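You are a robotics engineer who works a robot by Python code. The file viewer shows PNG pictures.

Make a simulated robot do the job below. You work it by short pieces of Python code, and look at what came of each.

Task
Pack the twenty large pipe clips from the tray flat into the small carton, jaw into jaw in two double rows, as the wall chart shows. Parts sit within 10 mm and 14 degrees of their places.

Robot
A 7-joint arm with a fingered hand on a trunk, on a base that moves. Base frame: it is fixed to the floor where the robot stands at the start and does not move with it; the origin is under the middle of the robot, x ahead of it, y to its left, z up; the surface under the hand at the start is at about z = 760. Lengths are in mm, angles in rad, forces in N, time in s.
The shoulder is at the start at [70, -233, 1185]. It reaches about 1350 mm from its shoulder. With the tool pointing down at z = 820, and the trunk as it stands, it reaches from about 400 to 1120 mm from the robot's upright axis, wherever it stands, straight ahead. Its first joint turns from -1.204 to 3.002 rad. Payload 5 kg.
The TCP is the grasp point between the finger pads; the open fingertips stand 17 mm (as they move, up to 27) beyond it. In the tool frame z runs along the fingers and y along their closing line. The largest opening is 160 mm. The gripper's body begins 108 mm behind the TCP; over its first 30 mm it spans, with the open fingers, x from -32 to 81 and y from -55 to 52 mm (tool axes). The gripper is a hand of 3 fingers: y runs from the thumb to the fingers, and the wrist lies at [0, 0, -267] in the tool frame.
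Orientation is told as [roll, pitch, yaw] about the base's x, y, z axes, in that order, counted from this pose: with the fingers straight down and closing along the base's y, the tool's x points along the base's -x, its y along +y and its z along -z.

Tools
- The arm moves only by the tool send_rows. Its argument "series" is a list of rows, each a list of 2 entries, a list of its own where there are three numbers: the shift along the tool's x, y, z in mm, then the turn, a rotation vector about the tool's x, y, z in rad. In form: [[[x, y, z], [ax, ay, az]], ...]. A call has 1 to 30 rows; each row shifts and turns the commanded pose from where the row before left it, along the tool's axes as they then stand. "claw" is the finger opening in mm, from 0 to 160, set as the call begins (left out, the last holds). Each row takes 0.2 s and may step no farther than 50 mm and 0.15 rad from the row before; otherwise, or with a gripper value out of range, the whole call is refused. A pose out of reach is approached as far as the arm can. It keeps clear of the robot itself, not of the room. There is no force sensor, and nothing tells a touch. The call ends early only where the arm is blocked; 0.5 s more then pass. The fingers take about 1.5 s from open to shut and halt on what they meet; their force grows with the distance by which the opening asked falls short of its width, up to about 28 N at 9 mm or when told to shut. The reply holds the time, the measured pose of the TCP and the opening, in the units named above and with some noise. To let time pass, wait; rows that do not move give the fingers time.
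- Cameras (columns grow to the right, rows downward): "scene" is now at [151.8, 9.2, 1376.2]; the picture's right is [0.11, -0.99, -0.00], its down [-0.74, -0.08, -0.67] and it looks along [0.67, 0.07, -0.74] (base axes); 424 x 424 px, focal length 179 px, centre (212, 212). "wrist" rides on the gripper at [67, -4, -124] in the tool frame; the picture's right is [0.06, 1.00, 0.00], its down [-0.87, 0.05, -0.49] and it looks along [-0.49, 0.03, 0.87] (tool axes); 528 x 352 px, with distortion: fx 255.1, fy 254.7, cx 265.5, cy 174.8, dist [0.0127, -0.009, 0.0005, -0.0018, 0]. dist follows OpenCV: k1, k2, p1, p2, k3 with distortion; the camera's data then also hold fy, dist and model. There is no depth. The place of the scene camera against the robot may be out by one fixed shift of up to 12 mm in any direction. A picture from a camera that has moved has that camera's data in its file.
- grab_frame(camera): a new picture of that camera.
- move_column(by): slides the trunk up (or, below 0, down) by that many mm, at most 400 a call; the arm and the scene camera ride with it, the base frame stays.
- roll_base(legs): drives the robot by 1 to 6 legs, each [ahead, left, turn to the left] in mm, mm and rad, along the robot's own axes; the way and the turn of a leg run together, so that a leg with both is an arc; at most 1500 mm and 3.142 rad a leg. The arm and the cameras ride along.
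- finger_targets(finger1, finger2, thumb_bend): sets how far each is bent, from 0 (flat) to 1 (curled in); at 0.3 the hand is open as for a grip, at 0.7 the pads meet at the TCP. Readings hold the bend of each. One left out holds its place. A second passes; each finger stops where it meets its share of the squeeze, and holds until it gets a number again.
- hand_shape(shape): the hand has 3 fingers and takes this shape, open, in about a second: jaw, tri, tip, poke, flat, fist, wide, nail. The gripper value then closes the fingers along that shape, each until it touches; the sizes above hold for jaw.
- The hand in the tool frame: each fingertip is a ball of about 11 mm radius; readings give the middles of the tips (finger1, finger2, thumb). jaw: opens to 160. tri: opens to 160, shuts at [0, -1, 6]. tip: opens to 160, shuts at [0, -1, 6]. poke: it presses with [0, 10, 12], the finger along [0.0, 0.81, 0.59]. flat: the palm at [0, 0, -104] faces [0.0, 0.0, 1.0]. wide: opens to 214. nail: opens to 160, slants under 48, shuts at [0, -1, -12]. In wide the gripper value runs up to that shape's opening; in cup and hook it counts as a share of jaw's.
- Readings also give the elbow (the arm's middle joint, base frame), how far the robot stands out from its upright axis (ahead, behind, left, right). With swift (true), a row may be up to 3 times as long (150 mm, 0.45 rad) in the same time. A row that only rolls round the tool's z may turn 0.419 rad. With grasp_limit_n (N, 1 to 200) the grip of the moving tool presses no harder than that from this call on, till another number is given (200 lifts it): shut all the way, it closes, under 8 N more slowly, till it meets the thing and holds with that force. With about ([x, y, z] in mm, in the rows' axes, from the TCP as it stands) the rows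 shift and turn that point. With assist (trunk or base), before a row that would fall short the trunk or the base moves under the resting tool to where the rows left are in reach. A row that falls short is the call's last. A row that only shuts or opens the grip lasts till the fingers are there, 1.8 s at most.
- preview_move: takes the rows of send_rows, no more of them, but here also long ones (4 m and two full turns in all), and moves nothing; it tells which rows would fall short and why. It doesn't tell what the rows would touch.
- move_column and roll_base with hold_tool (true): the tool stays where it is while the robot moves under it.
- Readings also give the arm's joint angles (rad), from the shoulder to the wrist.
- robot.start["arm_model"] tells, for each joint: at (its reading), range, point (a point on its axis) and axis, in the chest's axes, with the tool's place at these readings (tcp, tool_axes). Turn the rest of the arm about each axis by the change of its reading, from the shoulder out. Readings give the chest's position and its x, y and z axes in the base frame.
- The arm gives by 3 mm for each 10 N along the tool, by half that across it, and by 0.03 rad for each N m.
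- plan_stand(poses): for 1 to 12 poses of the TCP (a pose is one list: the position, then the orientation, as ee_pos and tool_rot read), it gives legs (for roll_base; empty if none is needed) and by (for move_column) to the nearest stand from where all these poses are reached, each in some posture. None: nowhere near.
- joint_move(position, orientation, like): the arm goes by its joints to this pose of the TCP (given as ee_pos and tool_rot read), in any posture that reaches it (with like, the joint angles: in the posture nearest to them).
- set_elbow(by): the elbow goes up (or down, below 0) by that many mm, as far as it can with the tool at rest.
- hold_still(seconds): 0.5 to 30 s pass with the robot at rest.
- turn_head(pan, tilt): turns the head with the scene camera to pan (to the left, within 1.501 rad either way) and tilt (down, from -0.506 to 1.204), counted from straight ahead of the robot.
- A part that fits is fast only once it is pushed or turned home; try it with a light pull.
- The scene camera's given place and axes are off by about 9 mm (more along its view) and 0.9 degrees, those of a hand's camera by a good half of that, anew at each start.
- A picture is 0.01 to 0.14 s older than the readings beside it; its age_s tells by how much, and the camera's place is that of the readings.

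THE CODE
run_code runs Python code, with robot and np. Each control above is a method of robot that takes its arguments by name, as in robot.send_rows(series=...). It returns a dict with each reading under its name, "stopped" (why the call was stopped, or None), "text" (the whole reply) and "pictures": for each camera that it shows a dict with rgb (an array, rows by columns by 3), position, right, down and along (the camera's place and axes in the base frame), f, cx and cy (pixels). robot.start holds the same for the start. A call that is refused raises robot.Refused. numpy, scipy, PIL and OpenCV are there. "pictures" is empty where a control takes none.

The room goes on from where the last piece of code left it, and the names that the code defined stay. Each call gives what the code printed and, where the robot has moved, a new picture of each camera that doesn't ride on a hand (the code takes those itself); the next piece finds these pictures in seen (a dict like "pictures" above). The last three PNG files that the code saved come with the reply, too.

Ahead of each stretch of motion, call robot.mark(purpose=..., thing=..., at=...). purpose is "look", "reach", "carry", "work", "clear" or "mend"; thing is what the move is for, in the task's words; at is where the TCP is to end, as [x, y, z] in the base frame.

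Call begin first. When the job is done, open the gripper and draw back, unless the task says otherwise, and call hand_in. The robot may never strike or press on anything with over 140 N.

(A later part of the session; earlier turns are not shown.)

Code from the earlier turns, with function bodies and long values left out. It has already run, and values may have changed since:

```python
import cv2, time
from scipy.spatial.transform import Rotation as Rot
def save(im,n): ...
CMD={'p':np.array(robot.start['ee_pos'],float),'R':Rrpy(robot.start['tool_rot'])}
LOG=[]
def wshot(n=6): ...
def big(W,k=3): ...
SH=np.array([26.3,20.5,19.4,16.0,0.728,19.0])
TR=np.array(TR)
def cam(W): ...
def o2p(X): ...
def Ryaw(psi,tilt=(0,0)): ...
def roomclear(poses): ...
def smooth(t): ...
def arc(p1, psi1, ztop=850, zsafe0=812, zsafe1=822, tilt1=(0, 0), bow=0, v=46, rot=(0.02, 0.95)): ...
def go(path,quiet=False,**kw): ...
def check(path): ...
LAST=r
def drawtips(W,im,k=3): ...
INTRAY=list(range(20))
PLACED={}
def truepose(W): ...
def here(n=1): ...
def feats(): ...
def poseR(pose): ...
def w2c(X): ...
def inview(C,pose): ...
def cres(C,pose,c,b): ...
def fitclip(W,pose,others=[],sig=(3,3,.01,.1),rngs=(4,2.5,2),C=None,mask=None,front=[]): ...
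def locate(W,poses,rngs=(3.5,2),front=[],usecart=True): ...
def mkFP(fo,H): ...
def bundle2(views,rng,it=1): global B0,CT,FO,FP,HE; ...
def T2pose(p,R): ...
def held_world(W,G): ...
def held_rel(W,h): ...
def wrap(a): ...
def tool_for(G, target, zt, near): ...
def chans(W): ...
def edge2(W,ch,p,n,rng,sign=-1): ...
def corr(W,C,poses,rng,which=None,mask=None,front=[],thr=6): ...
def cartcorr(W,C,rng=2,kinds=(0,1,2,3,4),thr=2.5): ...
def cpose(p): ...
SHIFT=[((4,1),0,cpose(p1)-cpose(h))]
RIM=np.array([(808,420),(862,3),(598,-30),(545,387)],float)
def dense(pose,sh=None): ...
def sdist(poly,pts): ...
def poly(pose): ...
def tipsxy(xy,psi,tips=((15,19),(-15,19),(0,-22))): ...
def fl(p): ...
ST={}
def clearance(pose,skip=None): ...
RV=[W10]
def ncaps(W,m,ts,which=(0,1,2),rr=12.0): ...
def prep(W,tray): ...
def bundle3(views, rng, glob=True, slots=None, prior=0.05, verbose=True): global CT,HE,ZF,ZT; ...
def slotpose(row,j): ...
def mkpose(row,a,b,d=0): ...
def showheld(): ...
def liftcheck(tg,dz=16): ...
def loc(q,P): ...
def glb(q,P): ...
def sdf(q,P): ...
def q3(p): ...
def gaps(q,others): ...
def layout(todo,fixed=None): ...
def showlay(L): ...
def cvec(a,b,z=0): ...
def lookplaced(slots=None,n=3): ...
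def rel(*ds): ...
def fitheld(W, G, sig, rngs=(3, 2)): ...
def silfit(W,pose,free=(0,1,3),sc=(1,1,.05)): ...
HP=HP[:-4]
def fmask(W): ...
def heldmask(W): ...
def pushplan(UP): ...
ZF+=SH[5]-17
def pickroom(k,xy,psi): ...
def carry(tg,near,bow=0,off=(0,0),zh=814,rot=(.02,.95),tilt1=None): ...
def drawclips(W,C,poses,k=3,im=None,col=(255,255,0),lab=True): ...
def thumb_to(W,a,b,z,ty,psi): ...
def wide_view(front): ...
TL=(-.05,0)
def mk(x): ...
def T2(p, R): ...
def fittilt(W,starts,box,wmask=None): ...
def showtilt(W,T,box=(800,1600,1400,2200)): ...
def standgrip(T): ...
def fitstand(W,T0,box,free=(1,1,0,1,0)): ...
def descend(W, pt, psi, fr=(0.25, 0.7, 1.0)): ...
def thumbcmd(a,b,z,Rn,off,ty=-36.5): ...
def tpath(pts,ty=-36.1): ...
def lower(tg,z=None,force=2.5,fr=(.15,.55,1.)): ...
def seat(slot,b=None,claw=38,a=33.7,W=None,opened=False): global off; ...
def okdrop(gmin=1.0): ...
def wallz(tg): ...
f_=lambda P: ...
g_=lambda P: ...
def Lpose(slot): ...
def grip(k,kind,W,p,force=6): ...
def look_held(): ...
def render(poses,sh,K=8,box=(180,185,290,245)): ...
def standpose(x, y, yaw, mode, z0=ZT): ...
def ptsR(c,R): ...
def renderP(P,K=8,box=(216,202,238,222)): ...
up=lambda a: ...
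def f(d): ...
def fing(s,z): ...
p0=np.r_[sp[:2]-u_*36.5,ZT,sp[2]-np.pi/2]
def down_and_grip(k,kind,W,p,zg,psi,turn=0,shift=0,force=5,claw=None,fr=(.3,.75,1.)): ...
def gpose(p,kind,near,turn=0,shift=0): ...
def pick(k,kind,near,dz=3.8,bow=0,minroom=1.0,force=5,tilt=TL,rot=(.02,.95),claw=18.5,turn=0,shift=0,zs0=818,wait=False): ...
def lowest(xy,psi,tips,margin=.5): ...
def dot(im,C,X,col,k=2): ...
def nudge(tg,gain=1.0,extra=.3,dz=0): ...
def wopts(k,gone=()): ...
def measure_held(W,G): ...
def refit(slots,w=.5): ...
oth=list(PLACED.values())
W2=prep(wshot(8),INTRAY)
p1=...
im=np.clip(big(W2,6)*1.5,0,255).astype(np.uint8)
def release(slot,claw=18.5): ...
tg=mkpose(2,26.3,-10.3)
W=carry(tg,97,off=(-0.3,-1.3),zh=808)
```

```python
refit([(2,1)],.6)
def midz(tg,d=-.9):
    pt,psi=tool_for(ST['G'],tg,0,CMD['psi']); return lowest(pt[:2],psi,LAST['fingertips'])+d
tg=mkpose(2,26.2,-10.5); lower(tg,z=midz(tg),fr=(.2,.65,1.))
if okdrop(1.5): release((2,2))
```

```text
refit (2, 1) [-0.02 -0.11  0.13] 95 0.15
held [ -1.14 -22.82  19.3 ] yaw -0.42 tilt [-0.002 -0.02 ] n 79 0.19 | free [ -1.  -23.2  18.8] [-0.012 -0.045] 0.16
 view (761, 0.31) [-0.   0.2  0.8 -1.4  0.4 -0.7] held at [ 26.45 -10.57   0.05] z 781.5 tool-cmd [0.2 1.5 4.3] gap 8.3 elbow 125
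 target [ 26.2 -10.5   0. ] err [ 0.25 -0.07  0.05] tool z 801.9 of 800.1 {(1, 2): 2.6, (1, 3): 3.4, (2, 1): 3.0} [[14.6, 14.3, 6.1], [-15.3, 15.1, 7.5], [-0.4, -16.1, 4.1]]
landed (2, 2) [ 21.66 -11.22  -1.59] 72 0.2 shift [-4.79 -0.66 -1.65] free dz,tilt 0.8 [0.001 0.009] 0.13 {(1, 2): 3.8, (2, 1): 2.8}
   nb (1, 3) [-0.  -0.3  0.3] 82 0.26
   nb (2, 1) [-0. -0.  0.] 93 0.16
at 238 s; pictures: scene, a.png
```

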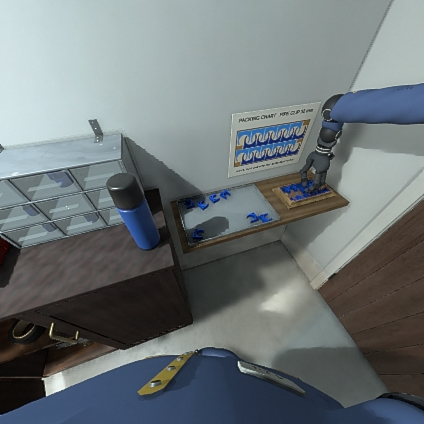

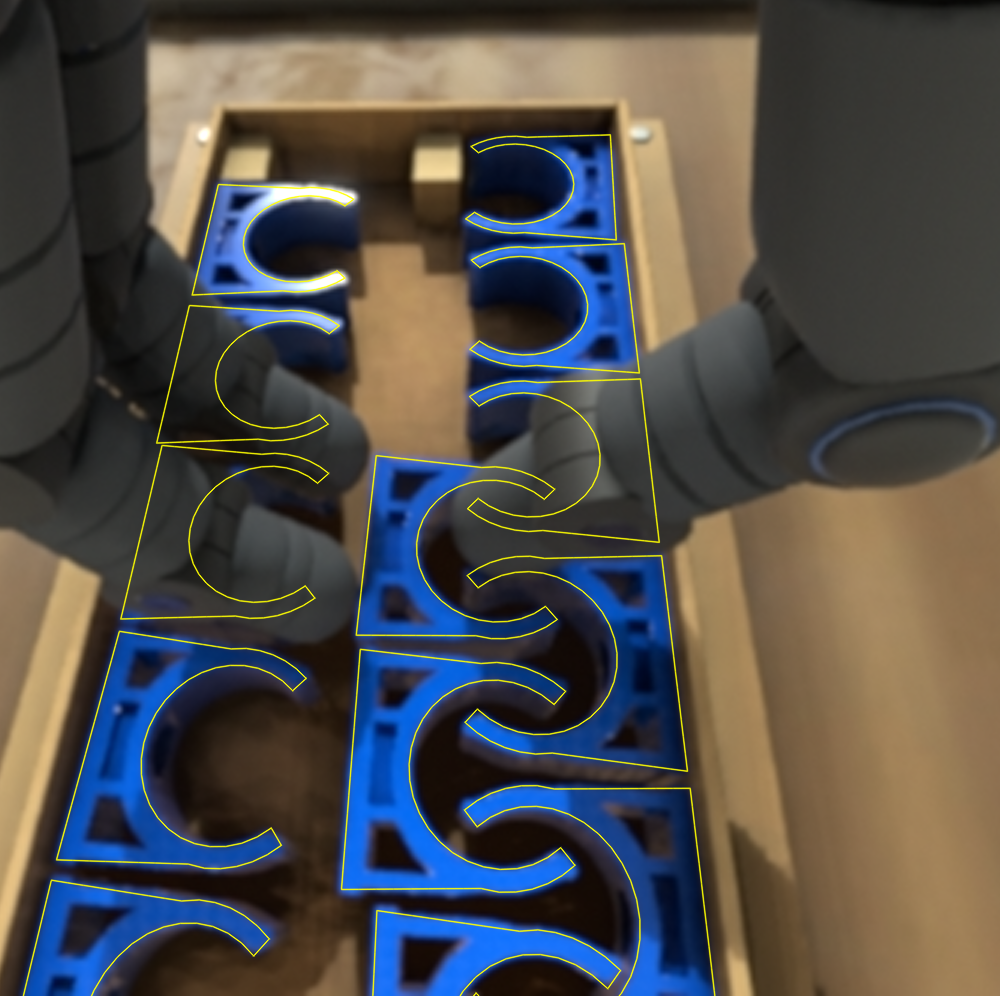

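```python
def flow(A,B,box):
    x0,y0,x1,y1=box; a=big(A,3).mean(2)[y0:y1,x0:x1].astype(np.float32); b=big(B,3).mean(2)[y0:y1,x0:x1].astype(np.float32)
    M=np.eye(2,3,dtype=np.float32); cc,M=cv2.findTransformECC(a,b,M,cv2.MOTION_TRANSLATION,(3,100,1e-6),None,5); return M[:,2].round(1),round(cc,3)
for nm_,box in (('thumb hub',(900,500,1030,620)),('thumb ring',(1170,440,1390,550)),('thumb ball',(835,520,900,630)),('finger1 hub',(530,630,650,680)),('finger1 ring',(240,490,430,580)),('clip',(780,560,850,670))):
    print(nm_,flow(W,ST['W'],box))
for i in range(-7,0): print(SHIFT[i][0],RV[i]['r']['ee_pos'],RV[i]['cmd'][0].round(1),truepose(RV[i])[0].round(1))
save(np.hstack([np.clip(big(x,4)*1.4,0,255).astype(np.uint8)[550:950,980:1500] for x in (W,ST['W'],ST['Wr'])]),'a.png')
for c_,r_ in LOG[-8:]: print(c_['p'].round(1),np.round(np.array(r_['ee_pos'])-c_['p'],1),r_['fingertips'][2],r_['bend'],r_['chest position'][2])
```

```text
thumb hub (array([ 0.2, -1. ], dtype=float32), 0.99)
thumb ring (array([ 1.9, -0.1], dtype=float32), 0.996)
thumb ball (array([-1.2, -1.7], dtype=float32), 0.987)
finger1 hub (array([-3.1, -0.9], dtype=float32), 0.745)
finger1 ring (array([-3.6, -0.3], dtype=float32), 0.993)
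clip (array([-2. ,  0.6], dtype=float32), 0.92)
(1, 1) [784.9, -167.7, 803.8] [ 783.9 -169.4  801.5] [ 785.3 -166.7  803.2]
(1, 2) [790.3, -210.5, 805.0] [ 791.1 -211.2  803.2] [ 791.3 -209.2  805.6]
(1, 3) [797.6, -252.9, 809.3] [ 796.9 -254.7  806.6] [ 797.3 -252.3  809.6]
(1, 4) [802.5, -298.0, 803.0] [ 802.2 -299.7  800.3] [ 802.8 -296.8  804. ]
(2, 0) [765.4, -323.8, 800.3] [ 764.9 -324.9  798.3] [ 764.2 -323.3  802.4]
(2, 1) [757.8, -281.4, 800.9] [ 757.3 -282.6  798.1] [ 757.4 -281.4  802.3]
(2, 2) [750.4, -238.5, 800.6] [ 750.4 -239.6  797.6] [ 750.3 -238.3  801.3]
[ 757.3 -282.6  798.1] [0.5 1.2 2.8] [-0.4, -21.6, 4.4] [0.65, 0.66, 0.66] 1184.3
[600.2 190.  805.5] [-0.4  2.1  2.1] [-0.3, -22.2, 5.6] [0.65, 0.65, 0.65] 1183.8
[599.7 192.3 782.4] [0.  1.7 1.4] [-0.3, -22.2, 5.6] [0.65, 0.65, 0.65] 1183.8
[599.7 192.3 780.8] [-0.9  1.1  2.3] [-0.2, -20.8, 4.9] [0.65, 0.65, 0.65] 1183.8
[599.7 192.3 780.8] [-0.8  1.1  2. ] [-0.5, -16.0, 4.5] [0.68, 0.68, 0.67] 1183.8
[ 750.  -239.4  810. ] [0.1 1.2 2. ] [-0.5, -16.0, 4.5] [0.68, 0.68, 0.68] 1185.5
[ 750.4 -239.6  797.6] [0.3 1.3 3.5] [-0.4, -16.1, 4.1] [0.68, 0.68, 0.67] 1185.6
[ 750.4 -239.6  797.6] [-0.   1.1  3. ] [-0.4, -20.2, 3.8] [0.66, 0.65, 0.65] 1185.4
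at 238 s; pictures: a.png
```

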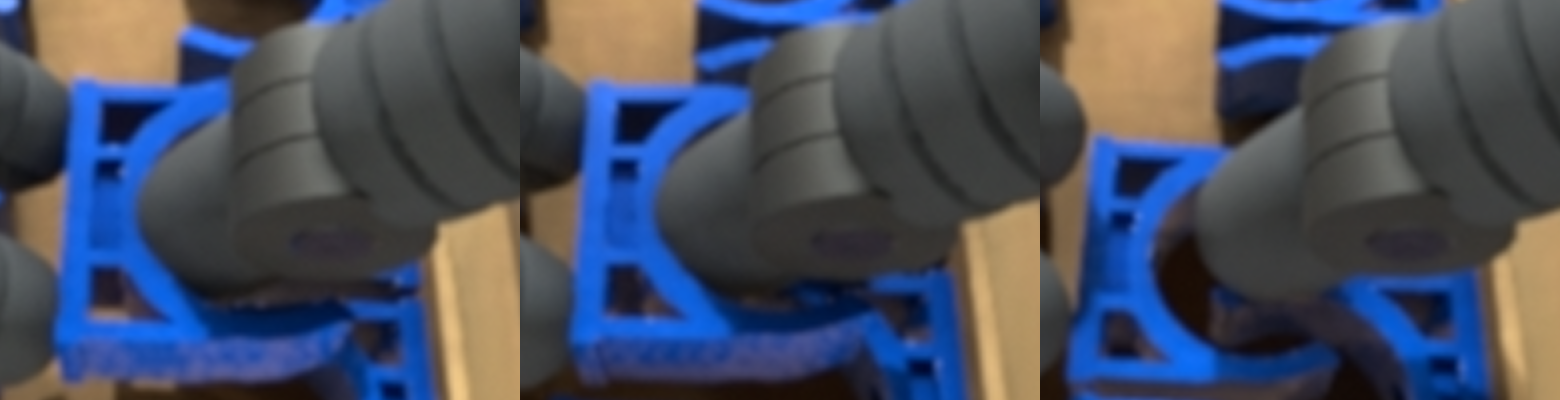

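```python
def kpose(p,deg,near,r=21.0):
    psi=p[3]+np.pi/2+np.radians(deg); psi+=2*np.pi*np.round((near-psi)/(2*np.pi)); return p[:2]+np.array([-np.sin(psi),np.cos(psi)])*r,psi
def slide_in(k,deg,near,r=21.0,bow=0,tilt=(0,0),rot=(.02,.95),claw=18.5,dz=6.3,minroom=1.5):
    zg=TR[k][2]+SH[5]+dz; xy,psi=kpose(TR[k],deg,np.radians(near),r); room=pickroom(k,xy,psi); print('clip',k,'psi',round(np.degrees(psi)),'room',room)
    path=arc(np.r_[xy,807]-[.5,1.5,1.5],psi,ztop=838,zsafe0=818,zsafe1=814,bow=bow,tilt1=tilt,rot=rot); assert room[0]>minroom and check(path)
    robot.mark(purpose='reach',thing='pipe clip in the tray',at=fl(np.r_[xy,zg])); go(path,quiet=True,claw=claw)
    W=prep(wshot(3),INTRAY); oth=[TR[j] for j in INTRAY if j!=k]; q=locate(W,[TR[j] for j in INTRAY]+list(PLACED.values())); p,n,med,sd=fitclip(W,TR[k],oth)
    print(' hover',q,(truepose(W)[0]-CMD['p']).round(1),'clip moved',(p-TR[k]).round(2),n,med,LAST['fingertips']); ST['Wh']=W; assert n>30 and med<.5; TR[k]=p
    xy,psi=kpose(p,deg,psi,r); go(descend(W,np.r_[xy,zg],psi,(.3,.75,1.)),quiet=True)
    W=prep(wshot(3),INTRAY); q=locate(W,[TR[j] for j in INTRAY]+list(PLACED.values())); o=truepose(W)[0]-np.r_[xy,zg]; print(' down',q,o.round(2)); assert abs(o[2])<1.3
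    ST['Wd']=W; ST['Gs']=held_rel(W,p); return W
def slide(k,d,deg=0,claw=18.5,n=None):
    go(here(),quiet=True,claw=0,grasp_limit_n=2.5); print(' gap',LAST['finger_gap'],LAST['fingertips'])
    p0=CMD['p'].copy(); c=TR[k][:3]-truepose(ST['Wd'])[0]; c[2]=0; dp=np.radians(deg); n=n or max(3,int(np.ceil(np.linalg.norm(d)/9)),int(np.ceil(abs(dp)/.1))); path=[]
    for i in range(1,n+1):
        t=.5*i/n+.5*smooth(i/n); ps=CMD['psi']+dp*t; path.append((p0+np.r_[np.array(d)*t,0]+c-Rot.from_euler('z',dp*t).as_matrix()@c,Ryaw(ps,CMD['tilt']),ps,CMD['tilt'].copy()))
    assert check(path); robot.mark(purpose='work',thing='pipe clip in the tray, slid clear for the grip',at=fl(path[-1][0])); go(path,quiet=True); go(here(),quiet=True,claw=claw)
    p0=TR[k]+np.r_[d,0,dp]; W=prep(wshot(4),INTRAY); oth=[TR[j] for j in INTRAY if j!=k]; q=locate(W,oth+list(PLACED.values()),front=[p0])
    c=[fitclip(W,p0+[0,0,0,a],oth,rngs=(6,4,2.5,2),mask=heldmask(W)) for a in (0,-.12,.12)]; p,n,med,sd=max(c,key=lambda r:r[1]/(r[2]+.15)); print(' slid',q,(p-p0).round(2),n,med); TR[k]=p
    save(drawclips(W,cam(W),[TR[j] for j in INTRAY],lab=False,im=np.clip(big(W)*1.25,0,255).astype(np.uint8))[60:,400:1400],'a.png')
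slide_in(4,32.4,228); slide(4,(24,16))
```

```text
clip 4 psi 228 room (4.8, 5, 2.4)
rows 18 every row is in reach clear front/side/cab [ 96.  97. 291.]
 hover (164, 0.22) [0.6 0.4 1.5] clip moved [-0.05  0.13  0.   -0.01] 65 0.3 [[14.9, 18.8, 6.7], [-14.6, 20.2, 6.2], [0.5, -20.9, 4.9]]
 down (181, 0.23) [0.48 0.42 0.77]
 gap 4.4 [[15.3, 11.8, 5.6], [-15.0, 12.2, 6.6], [-0.4, -14.9, 4.8]]
rows 4 every row is in reach clear front/side/cab [125. 462. 277.]
 slid (130, 0.19) [ 1.75  1.13  0.   -0.12] 82 0.26
at 246 s; pictures: scene, a.png
```

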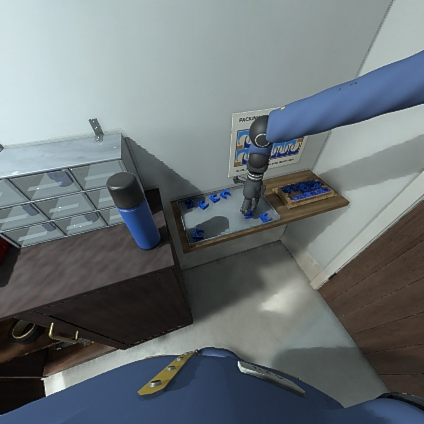

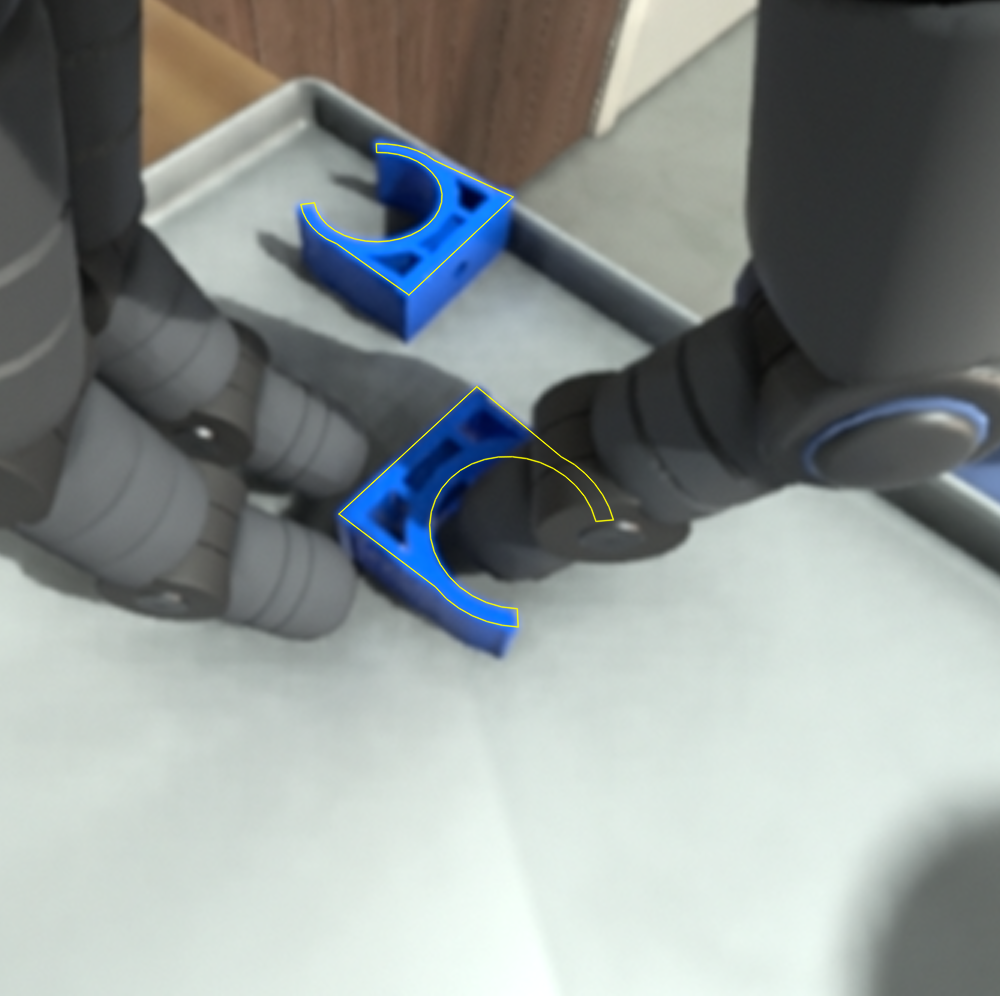

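```python
pick(4,0,190,dz=4.0,zs0=806)
tg=mkpose(2,26.6,33.4); print(clearance(tg)); W=carry(tg,97,off=(-0.1,-1.4),zh=808); print('err',(cpose(ST['h'])-cpose(tg)).round(2),clearance(ST['h']),LAST['fingertips']); showheld()
```

```text
clip 4 psi 188 room (8.6, 5, 4.0)
rows 6 every row is in reach clear front/side/cab [119. 470. 276.]
 hover (81, 0.28) [0.9 0.7 2.5] clip moved [ 0.03  0.09  0.   -0.01] 74 0.23 elbow 190 [[14.7, 19.6, 6.1], [-15.0, 20.5, 6.8], [-0.3, -20.3, 5.5]]
 down (102, 0.24) [-0.11 -0.41  0.63] [-0.02 -0.08  0.    0.  ] [[14.7, 19.6, 6.1], [-15.0, 20.5, 6.8], [-0.3, -20.3, 5.5]]
 down (97, 0.22) [-0.23 -0.2   0.13] [-0.05 -0.05  0.    0.  ] [[14.7, 19.6, 6.1], [-15.0, 20.5, 6.8], [-0.3, -20.3, 5.5]]
 gap 8.8 [[15.5, 13.7, 5.5], [-14.7, 13.8, 6.1], [0.4, -15.8, 3.8]] before [  0.06 -23.69  20.04]
 shut [ -0.14 -22.78  20.04] 0.6 81 0.3 pads [9.0, 9.4, 9.8]
{(1, 1): 3.3, (1, 2): 3.7, (2, 2): 2.9}
rows 13 every row is in reach clear front/side/cab [ 96. 140. 287.]
held [  0.23 -22.73  19.63] yaw 0.51 tilt [0.013 0.011] n 86 0.22 | free [  0.9 -22.8  18.3] [0.005 0.008] 0.19
 view (566, 0.29) [ 0.   0.9 -0.1 -1.4  0.2 -1. ] held at [25.82 32.95 -0.16] z 791.5 tool-cmd [-0.7  1.3  2.5] gap 8.0 elbow 127
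err [-0.78 -0.45 -0.16] {(1, 1): 3.4, (1, 2): 4.6, (2, 2): 2.5} [[15.5, 13.7, 5.5], [-14.7, 13.8, 6.1], [0.4, -15.8, 3.8]]
at 253 s; pictures: scene, a.png
```

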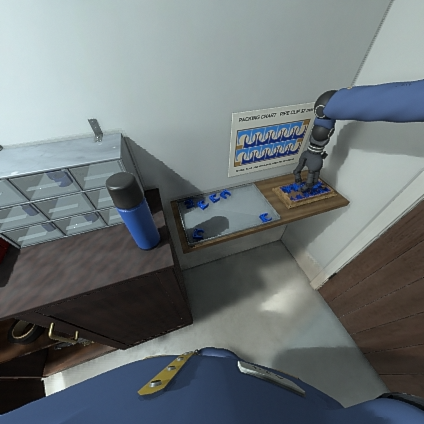

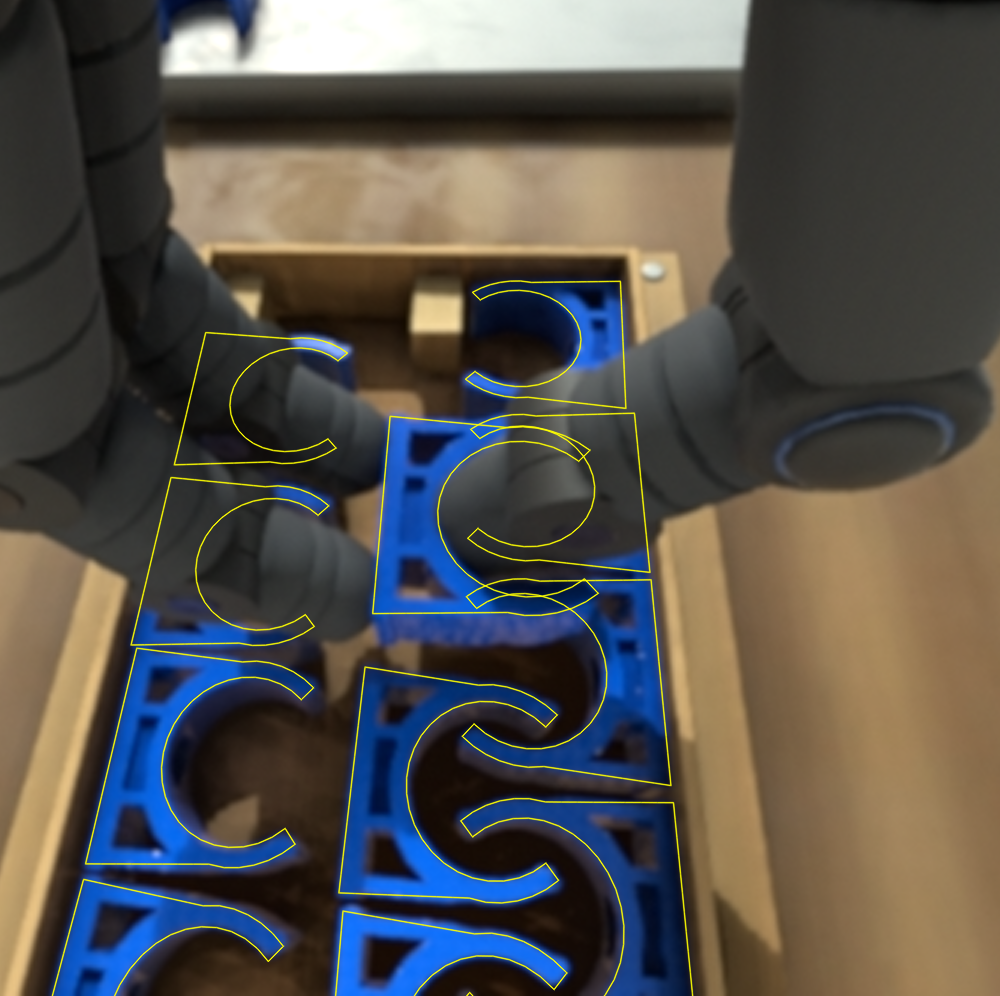

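```python
refit([(2,2)],.6); Wh=W
tg=mkpose(2,27.4,33.4); lower(tg,z=803.8,fr=(.35,1.)); print(flow(Wh,ST['W'],(835,520,900,630)))
if okdrop(1.5): release((2,3)); print(LAST['fingertips'])
```

```text
refit (2, 2) [-0.02  0.06  0.29] 93 0.12
held [  0.07 -22.56  20.2 ] yaw 0.29 tilt [0.011 0.015] n 81 0.18 | free [  0.3 -22.4  19.9] [0.007 0.027] 0.17
 view (572, 0.32) [-1.4 -0.3  1.2 -2.1  0.5 -3. ] held at [26.92 34.44  0.28] z 782.8 tool-cmd [-1.   2.   2.8] gap 7.9 elbow 125
 target [27.4 33.4  0. ] err [-0.48  1.04  0.28] tool z 804.2 of 803.8 {(1, 1): 3.7, (1, 2): 2.6, (2, 2): 3.9} [[15.5, 13.7, 5.5], [-14.9, 14.9, 7.1], [-0.3, -16.2, 5.4]]
(array([0.7, 0.9], dtype=float32), 0.997)
landed (2, 3) [23.92 33.71 -0.37] 74 0.13 shift [-3.   -0.73 -0.65] free dz,tilt 0.5 [0.004 0.014] 0.09 {(1, 1): 5.0, (1, 2): 5.1, (2, 2): 3.2}
   nb (1, 2) [-0.  -0.1  0.3] 83 0.26
   nb (2, 2) [0.  0.1 0.2] 93 0.15
[[14.9, 20.2, 7.0], [-15.0, 20.1, 6.4], [0.5, -21.2, 4.8]]
at 256 s; pictures: scene, a.png
```

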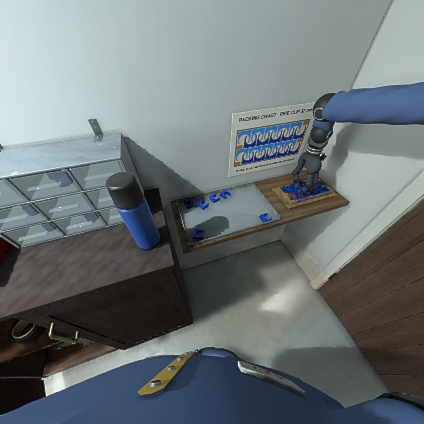

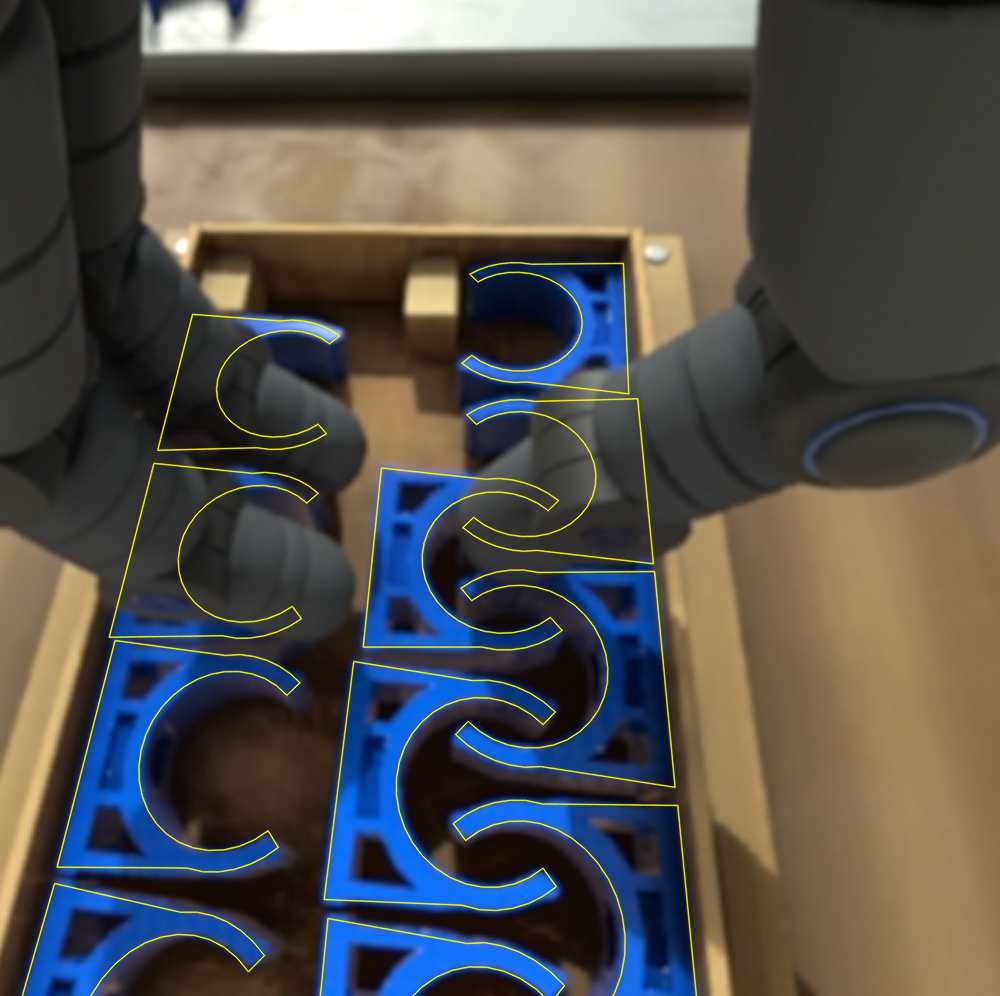

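```python
HP0=HP.copy(); HP=np.vstack([HP0,[[x,-76,z] for x in(-16,16) for z in(-30,-60)],[[x,70,z] for x in(-32,32) for z in(-30,-60)]])
xy,psi=kpose(TR[15],-96,np.radians(98),18.5); T=tipsxy(xy,psi,((15,18),(-15,18),(0,-19.7))); print(np.degrees(psi),sdist(poly(TR[15]),T)-11,sdist(poly(TR[14]),T)-11,-sdist(RIM,T)-11)
for tl_ in ((0,0),(.08,0)): print(roomclear([(np.r_[xy,786],Ryaw(psi,tl_))]))
path=arc(np.r_[xy,806],psi,ztop=838,zsafe0=818,zsafe1=814,bow=20,tilt1=(.08,0)); check(path)
print([(w2c(p_[0]).round().tolist(),int(roomclear([p_[:2]])[0])) for p_ in path])
```

```text
98.46000927947226 [7.20565809 9.11052665 3.73850074] [23.51738615 51.18767269 35.10358801] [53.60398143 23.61181051 31.38970243]
[  8. 694.  59.]
[ 11. 693.  59.]
rows 15 every row is in reach clear front/side/cab [ 11. 149.  59.]
[([6.0, 40.0, 823.0], 81), ([8.0, 82.0, 830.0], 81), ([9.0, 126.0, 833.0], 80), ([11.0, 171.0, 836.0], 79), ([14.0, 215.0, 837.0], 76), ([19.0, 260.0, 838.0], 72), ([24.0, 304.0, 838.0], 67), ([31.0, 348.0, 837.0], 61), ([39.0, 392.0, 836.0], 54), ([47.0, 435.0, 834.0], 45), ([57.0, 479.0, 832.0], 36), ([68.0, 522.0, 828.0], 26), ([77.0, 561.0, 823.0], 17), ([83.0, 582.0, 817.0], 12), ([83.0, 585.0, 806.0], 11)]
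at 256 s; pictures: scene
```

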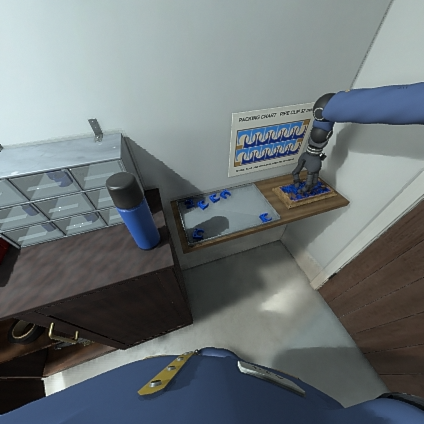

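```python
slide_in(15,-96,98,r=18.5,bow=20,tilt=(.08,0),claw=15,dz=6.5)
W=ST['Wd']; save(drawtips(W,drawclips(W,cam(W),[TR[j] for j in INTRAY],lab=False,im=np.clip(big(W)*1.25,0,255).astype(np.uint8))),'b.png')
```

```text
clip 15 psi 98 room (18.6, 'rim', 1.4)
rows 15 every row is in reach clear front/side/cab [ 12. 149.  60.]
 hover (251, 0.22) [-0.5 -0.9  3.2] clip moved [-0.09 -0.07 -0.   -0.  ] 95 0.25 [[15.5, 17.7, 7.3], [-15.1, 19.7, 7.6], [-0.3, -18.5, 4.7]]
 down (183, 0.28) [-0.52  0.87  0.07]
at 260 s; pictures: scene, b.png
```

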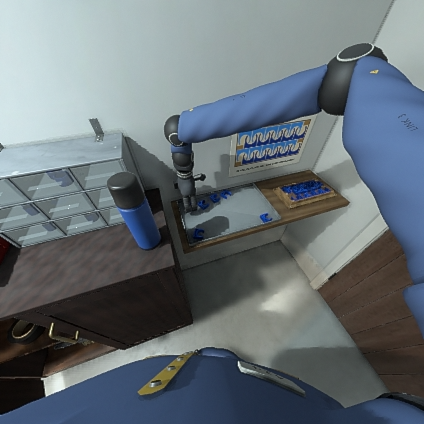

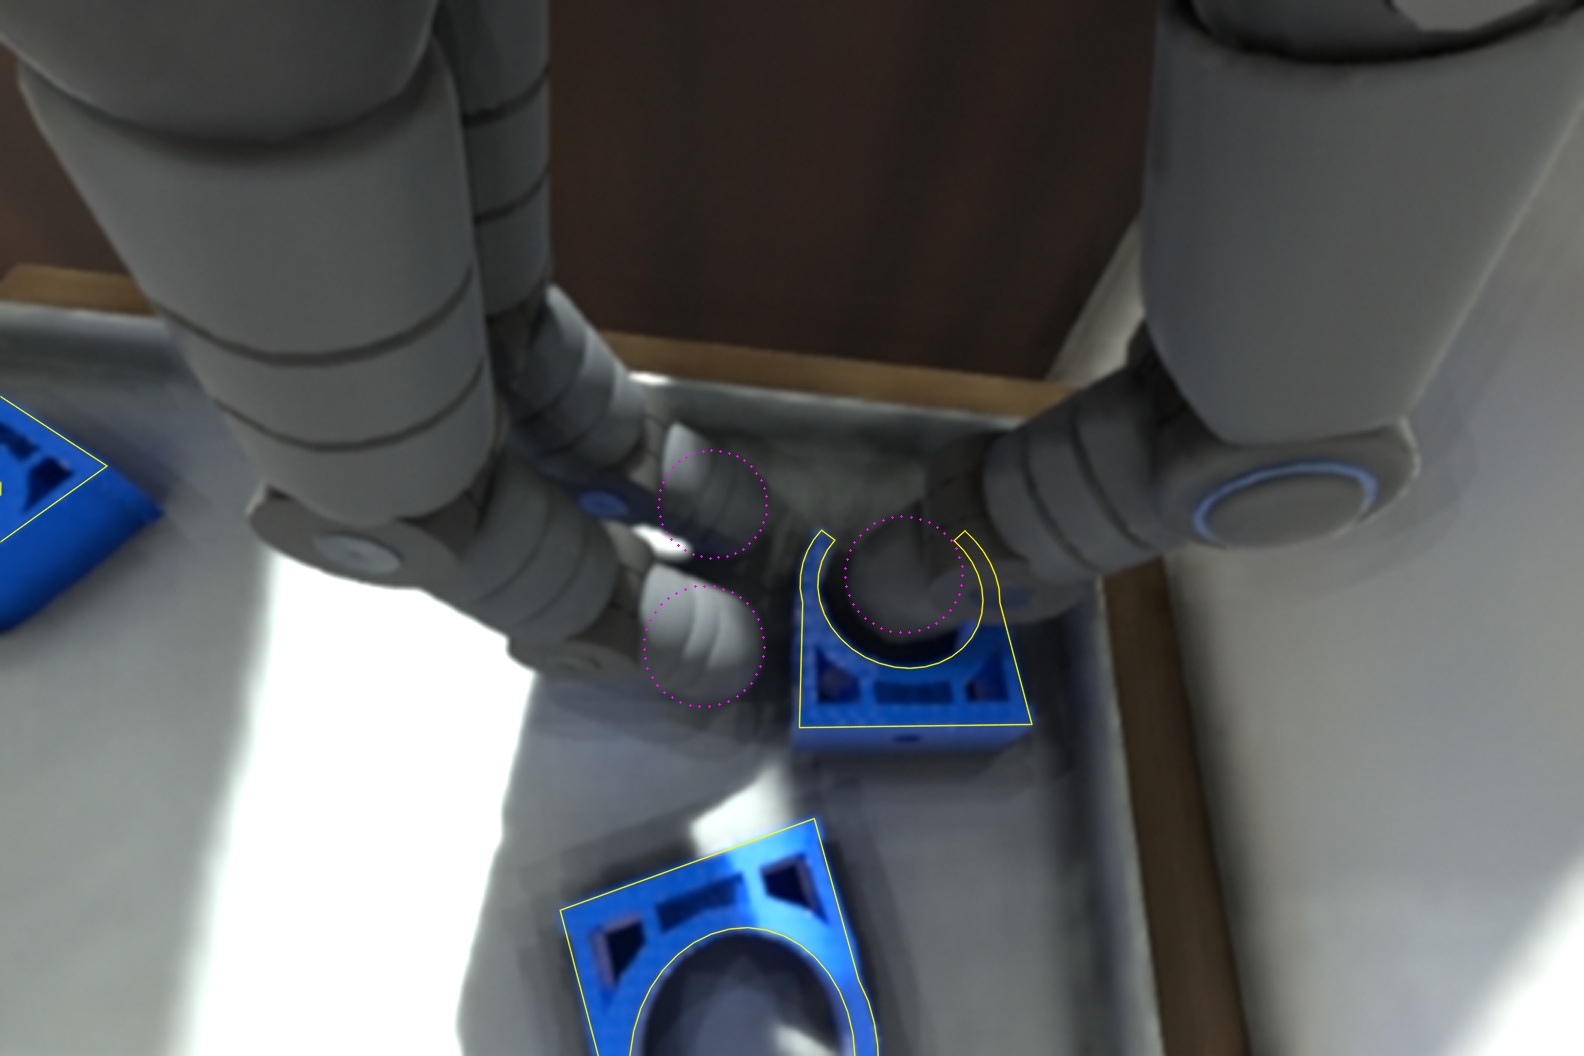

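```python
slide(15,(-52,-5),deg=-35,claw=18.5)
xy,psi=gpose(TR[15],0,np.radians(160)); print(np.degrees(psi),pickroom(15,xy,psi),roomclear([(np.r_[xy,784],Ryaw(psi,TL))]))
```

```text
gap 0.0 [[14.9, 10.2, 6.1], [-14.5, 9.8, 6.3], [-0.4, -11.9, 4.9]]
rows 7 every row is in reach clear front/side/cab [ 15. 696.  12.]
 slid (203, 0.22) [ 0.3  -1.38 -0.    0.15] 23 0.49
167.90642409722707 (4.1, 14, 4.1) [ 30. 690.  34.]
at 265 s; pictures: scene, a.png
```

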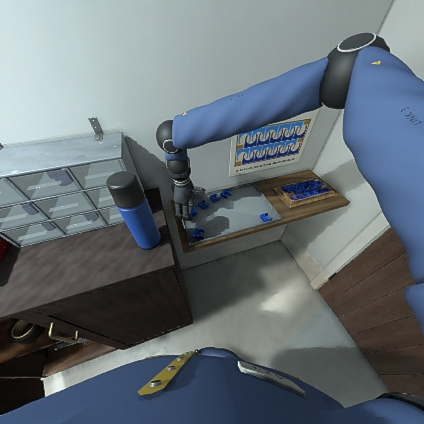

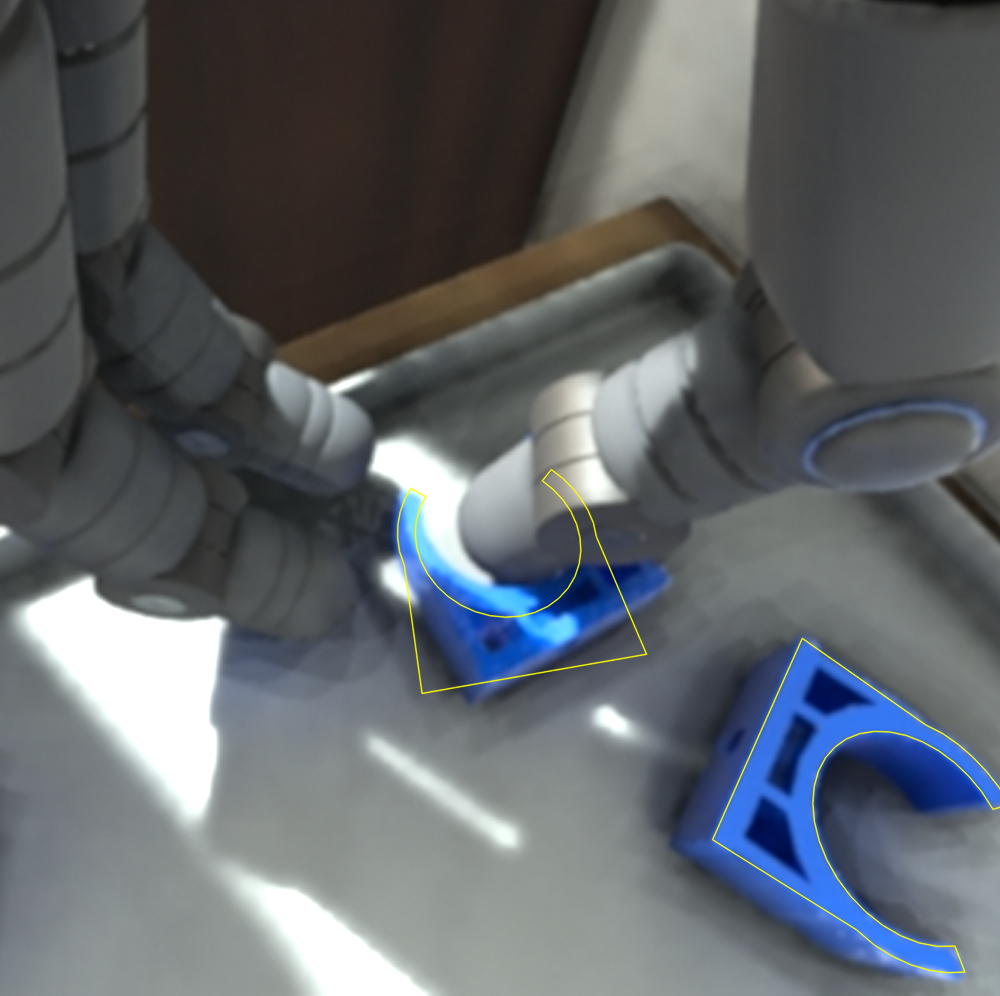

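```python
W=prep(wshot(5),INTRAY); oth=[TR[j] for j in INTRAY if j!=15]; print(locate(W,oth,front=[TR[15]]))
c=[fitclip(W,TR[15]+[dx,dy,0,a],oth,rngs=(6,4,2.5,2),mask=heldmask(W)) for a in (.25,.35,.45) for dx,dy in ((0,0),(2,1),(0,3))]; p,n,med,sd=max(c,key=lambda r:r[1]/(r[2]+.15)); print(p,n,med); TR[15]=p
save(drawclips(W,cam(W),[TR[j] for j in INTRAY],lab=False,im=np.clip(big(W)*1.25,0,255).astype(np.uint8))[60:,400:1400],'a.png')
for turn in (0,-5,-10):
    xy,psi=gpose(TR[15],0,np.radians(180),turn); print(turn,np.degrees(psi),pickroom(15,xy,psi),roomclear([(np.r_[xy,784],Ryaw(psi,TL))]))
print([o for o in wopts(14) if o[1]==0])
```

```text
(205, 0.2)
[722.62636069 363.99945868 762.92297316   1.67719389] 62 0.33
0 186.09613139761845 (2.4, 14, 4.0) [ 22. 698.  32.]
-5 181.09613139761848 (3.0, 14, 2.6) [ 23. 696.  31.]
-10 176.09613139761848 (3.8, 14, 0.9) [ 23. 695.  31.]
[(0, 0, 31, -2.4, 55.0, 3.8, 40), (-5, 0, 26, -0.7, 54.3, 3.6, 43), (5, 0, 36, -2.2, 55.1, 3.6, 38), (-10, 0, 21, 2.3, 50.4, 1.9, 44), (10, 0, 41, -1.3, 55.2, 1.9, 37)]
at 265 s; pictures: a.png
```

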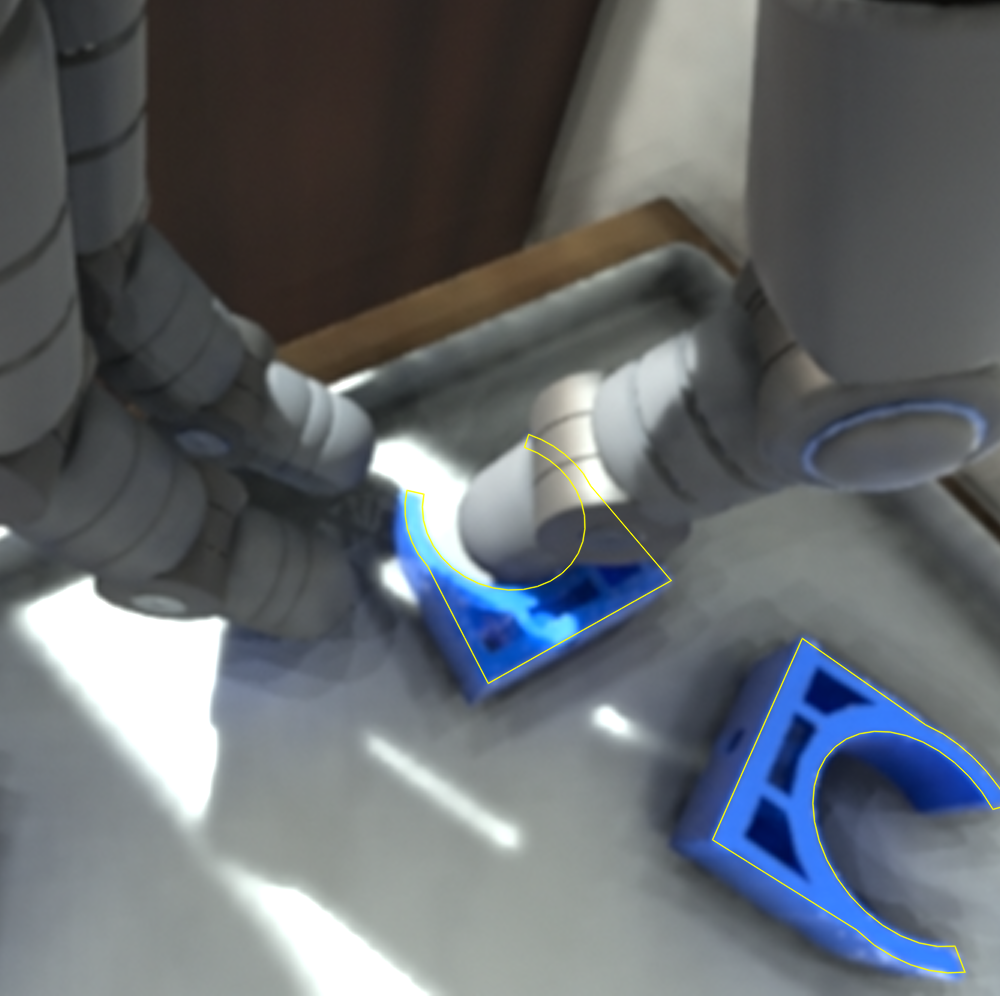

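```python
p,R=truepose(W); th_=p+R@LAST['fingertips'][2]; dv_=np.array([np.cos(np.radians(168)),np.sin(np.radians(168))]); end=TR[15][:2]+dv_*(14+4.5); d=np.r_[end-th_[:2],0]; print(th_,d)
path=[(CMD['p']+d*t+[0,0,z],CMD['R'],CMD['psi'],CMD['tilt'].copy()) for t,z in ((.4,0),(.8,0),(1,0),(.85,4),(.85,20))]; assert check(path)
robot.mark(purpose='work',thing='pipe clip in the tray, slid clear for the grip',at=fl(path[2][0])); go(path,quiet=True)
p0=TR[15]+np.r_[dv_*14,0,.2]; W=prep(wshot(5),INTRAY); print(locate(W,oth,front=[p0]))
c=[fitclip(W,p0+[dx,dy,0,a],oth,rngs=(6,4,2.5,2)) for a in (-.15,0,.15) for dx,dy in ((0,0),(2,0),(0,2),(0,-2))]; p,n,med,sd=max(c,key=lambda r:r[1]/(r[2]+.15)); print(p,n,med); TR[15]=p
save(drawclips(W,cam(W),[TR[j] for j in INTRAY],lab=False,im=np.clip(big(W)*1.25,0,255).astype(np.uint8))[60:,400:1400],'a.png')
xy,psi=gpose(TR[15],0,np.radians(190)); print(np.degrees(psi),pickroom(15,xy,psi),roomclear([(np.r_[xy,784],Ryaw(psi,TL))]))
```

```text
[723.26663042 359.8632345  784.13504651] [-18.73600034   7.98259046   0.        ]
rows 5 every row is in reach clear front/side/cab [ 70. 722.   2.]
Traceback (most recent call last):
  File "code133", line 2, in <module>
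    path=[(CMD['p']+d*t+[0,0,z],CMD['R'],CMD['psi'],CMD['tilt'].copy()) for t,z in ((.4,0),(.8,0),(1,0),(.85,4),(.85,20))]; assert check(path)
                                                                                                                                   ~~~~~^^^^^^
AssertionError
at 265 s; pictures: scene
```

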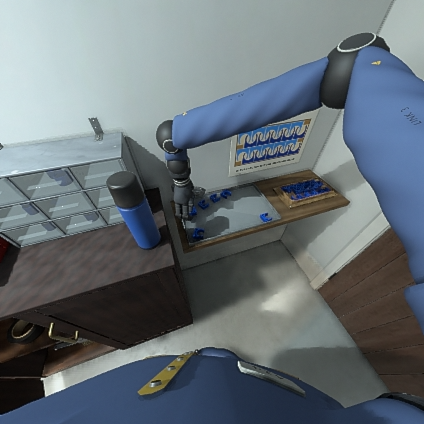

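```python
tv=np.array(LAST['fingertips'][2]); path=[]
for t,z,a in ((.35,0,8),(.7,0,16),(1,0,24),(.85,4,27),(.85,20,34)):
    ps=CMD['psi']+np.radians(a); Rn=Ryaw(ps,CMD['tilt']); path.append((CMD['p']+CMD['R']@tv-Rn@tv+d*t+[0,0,z],Rn,ps,CMD['tilt'].copy()))
assert check(path)
robot.mark(purpose='work',thing='pipe clip in the tray, slid clear for the grip',at=fl(path[2][0])); go(path,quiet=True)
p0=TR[15]+np.r_[dv_*14,0,.2]; W=prep(wshot(5),INTRAY); print(locate(W,oth,front=[p0]))
c=[fitclip(W,p0+[dx,dy,0,a],oth,rngs=(6,4,2.5,2)) for a in (-.15,0,.15) for dx,dy in ((0,0),(2,0),(0,2),(0,-2))]; p,n,med,sd=max(c,key=lambda r:r[1]/(r[2]+.15)); print(p,n,med); TR[15]=p
save(drawclips(W,cam(W),[TR[j] for j in INTRAY],lab=False,im=np.clip(big(W)*1.25,0,255).astype(np.uint8))[60:,400:1400],'a.png')
xy,psi=gpose(TR[15],0,np.radians(190)); print(np.degrees(psi),pickroom(15,xy,psi),roomclear([(np.r_[xy,784],Ryaw(psi,TL))]))
```

```text
rows 5 every row is in reach clear front/side/cab [ 67. 703.  18.]
(81, 0.49)
[708.35066405 366.03133053 762.92273596   1.89033535] 84 0.32
198.30823734553158 (11.7, 14, 4.0) [ 33. 698.  27.]
at 267 s; pictures: scene, a.png
```

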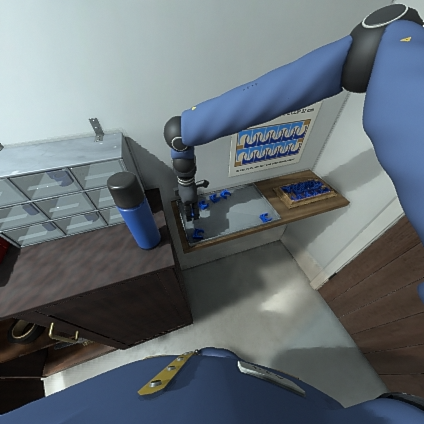

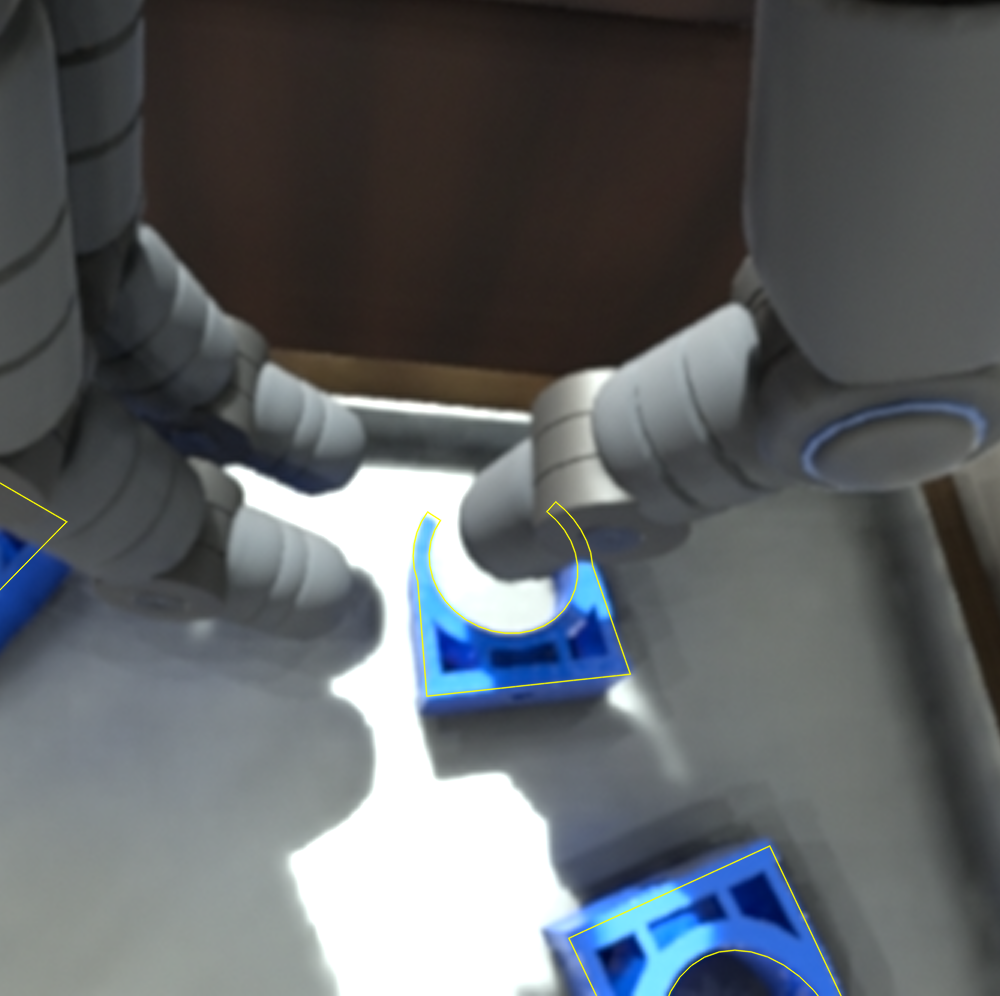

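```python
pick(15,0,198,dz=4.0,zs0=808)
W=ST['Wg']; save(drawclips(W,cam(W),[held_world(W,ST['G'])],lab=False,im=np.clip(big(W)*1.1,0,255).astype(np.uint8))[200:,400:1400],'a.png')
```

```text
clip 15 psi 198 room (11.7, 14, 4.0)
rows 13 every row is in reach clear front/side/cab [ 34. 696.  24.]
 hover (379, 0.3) [ 0.7 -2.3  2.9] clip moved [ 0.08 -0.25  0.    0.02] 70 0.23 elbow 431 [[15.6, 20.3, 5.7], [-15.0, 20.1, 6.0], [0.6, -21.8, 4.6]]
 down (161, 0.55) [-0.88  1.32 -0.18] [-0.3   1.26  0.   -0.01] [[15.6, 20.3, 5.7], [-15.0, 20.1, 6.0], [0.6, -21.8, 4.6]]
 gap 6.4 [[14.9, 15.1, 7.2], [-15.2, 14.3, 6.7], [0.0, -15.3, 4.4]] before [  0.31 -23.3   19.77]
 shut [ -0.13 -22.21  19.76] 0.2 74 0.41 pads [10.1, 9.3, 9.8]
at 272 s; pictures: scene, a.png
```

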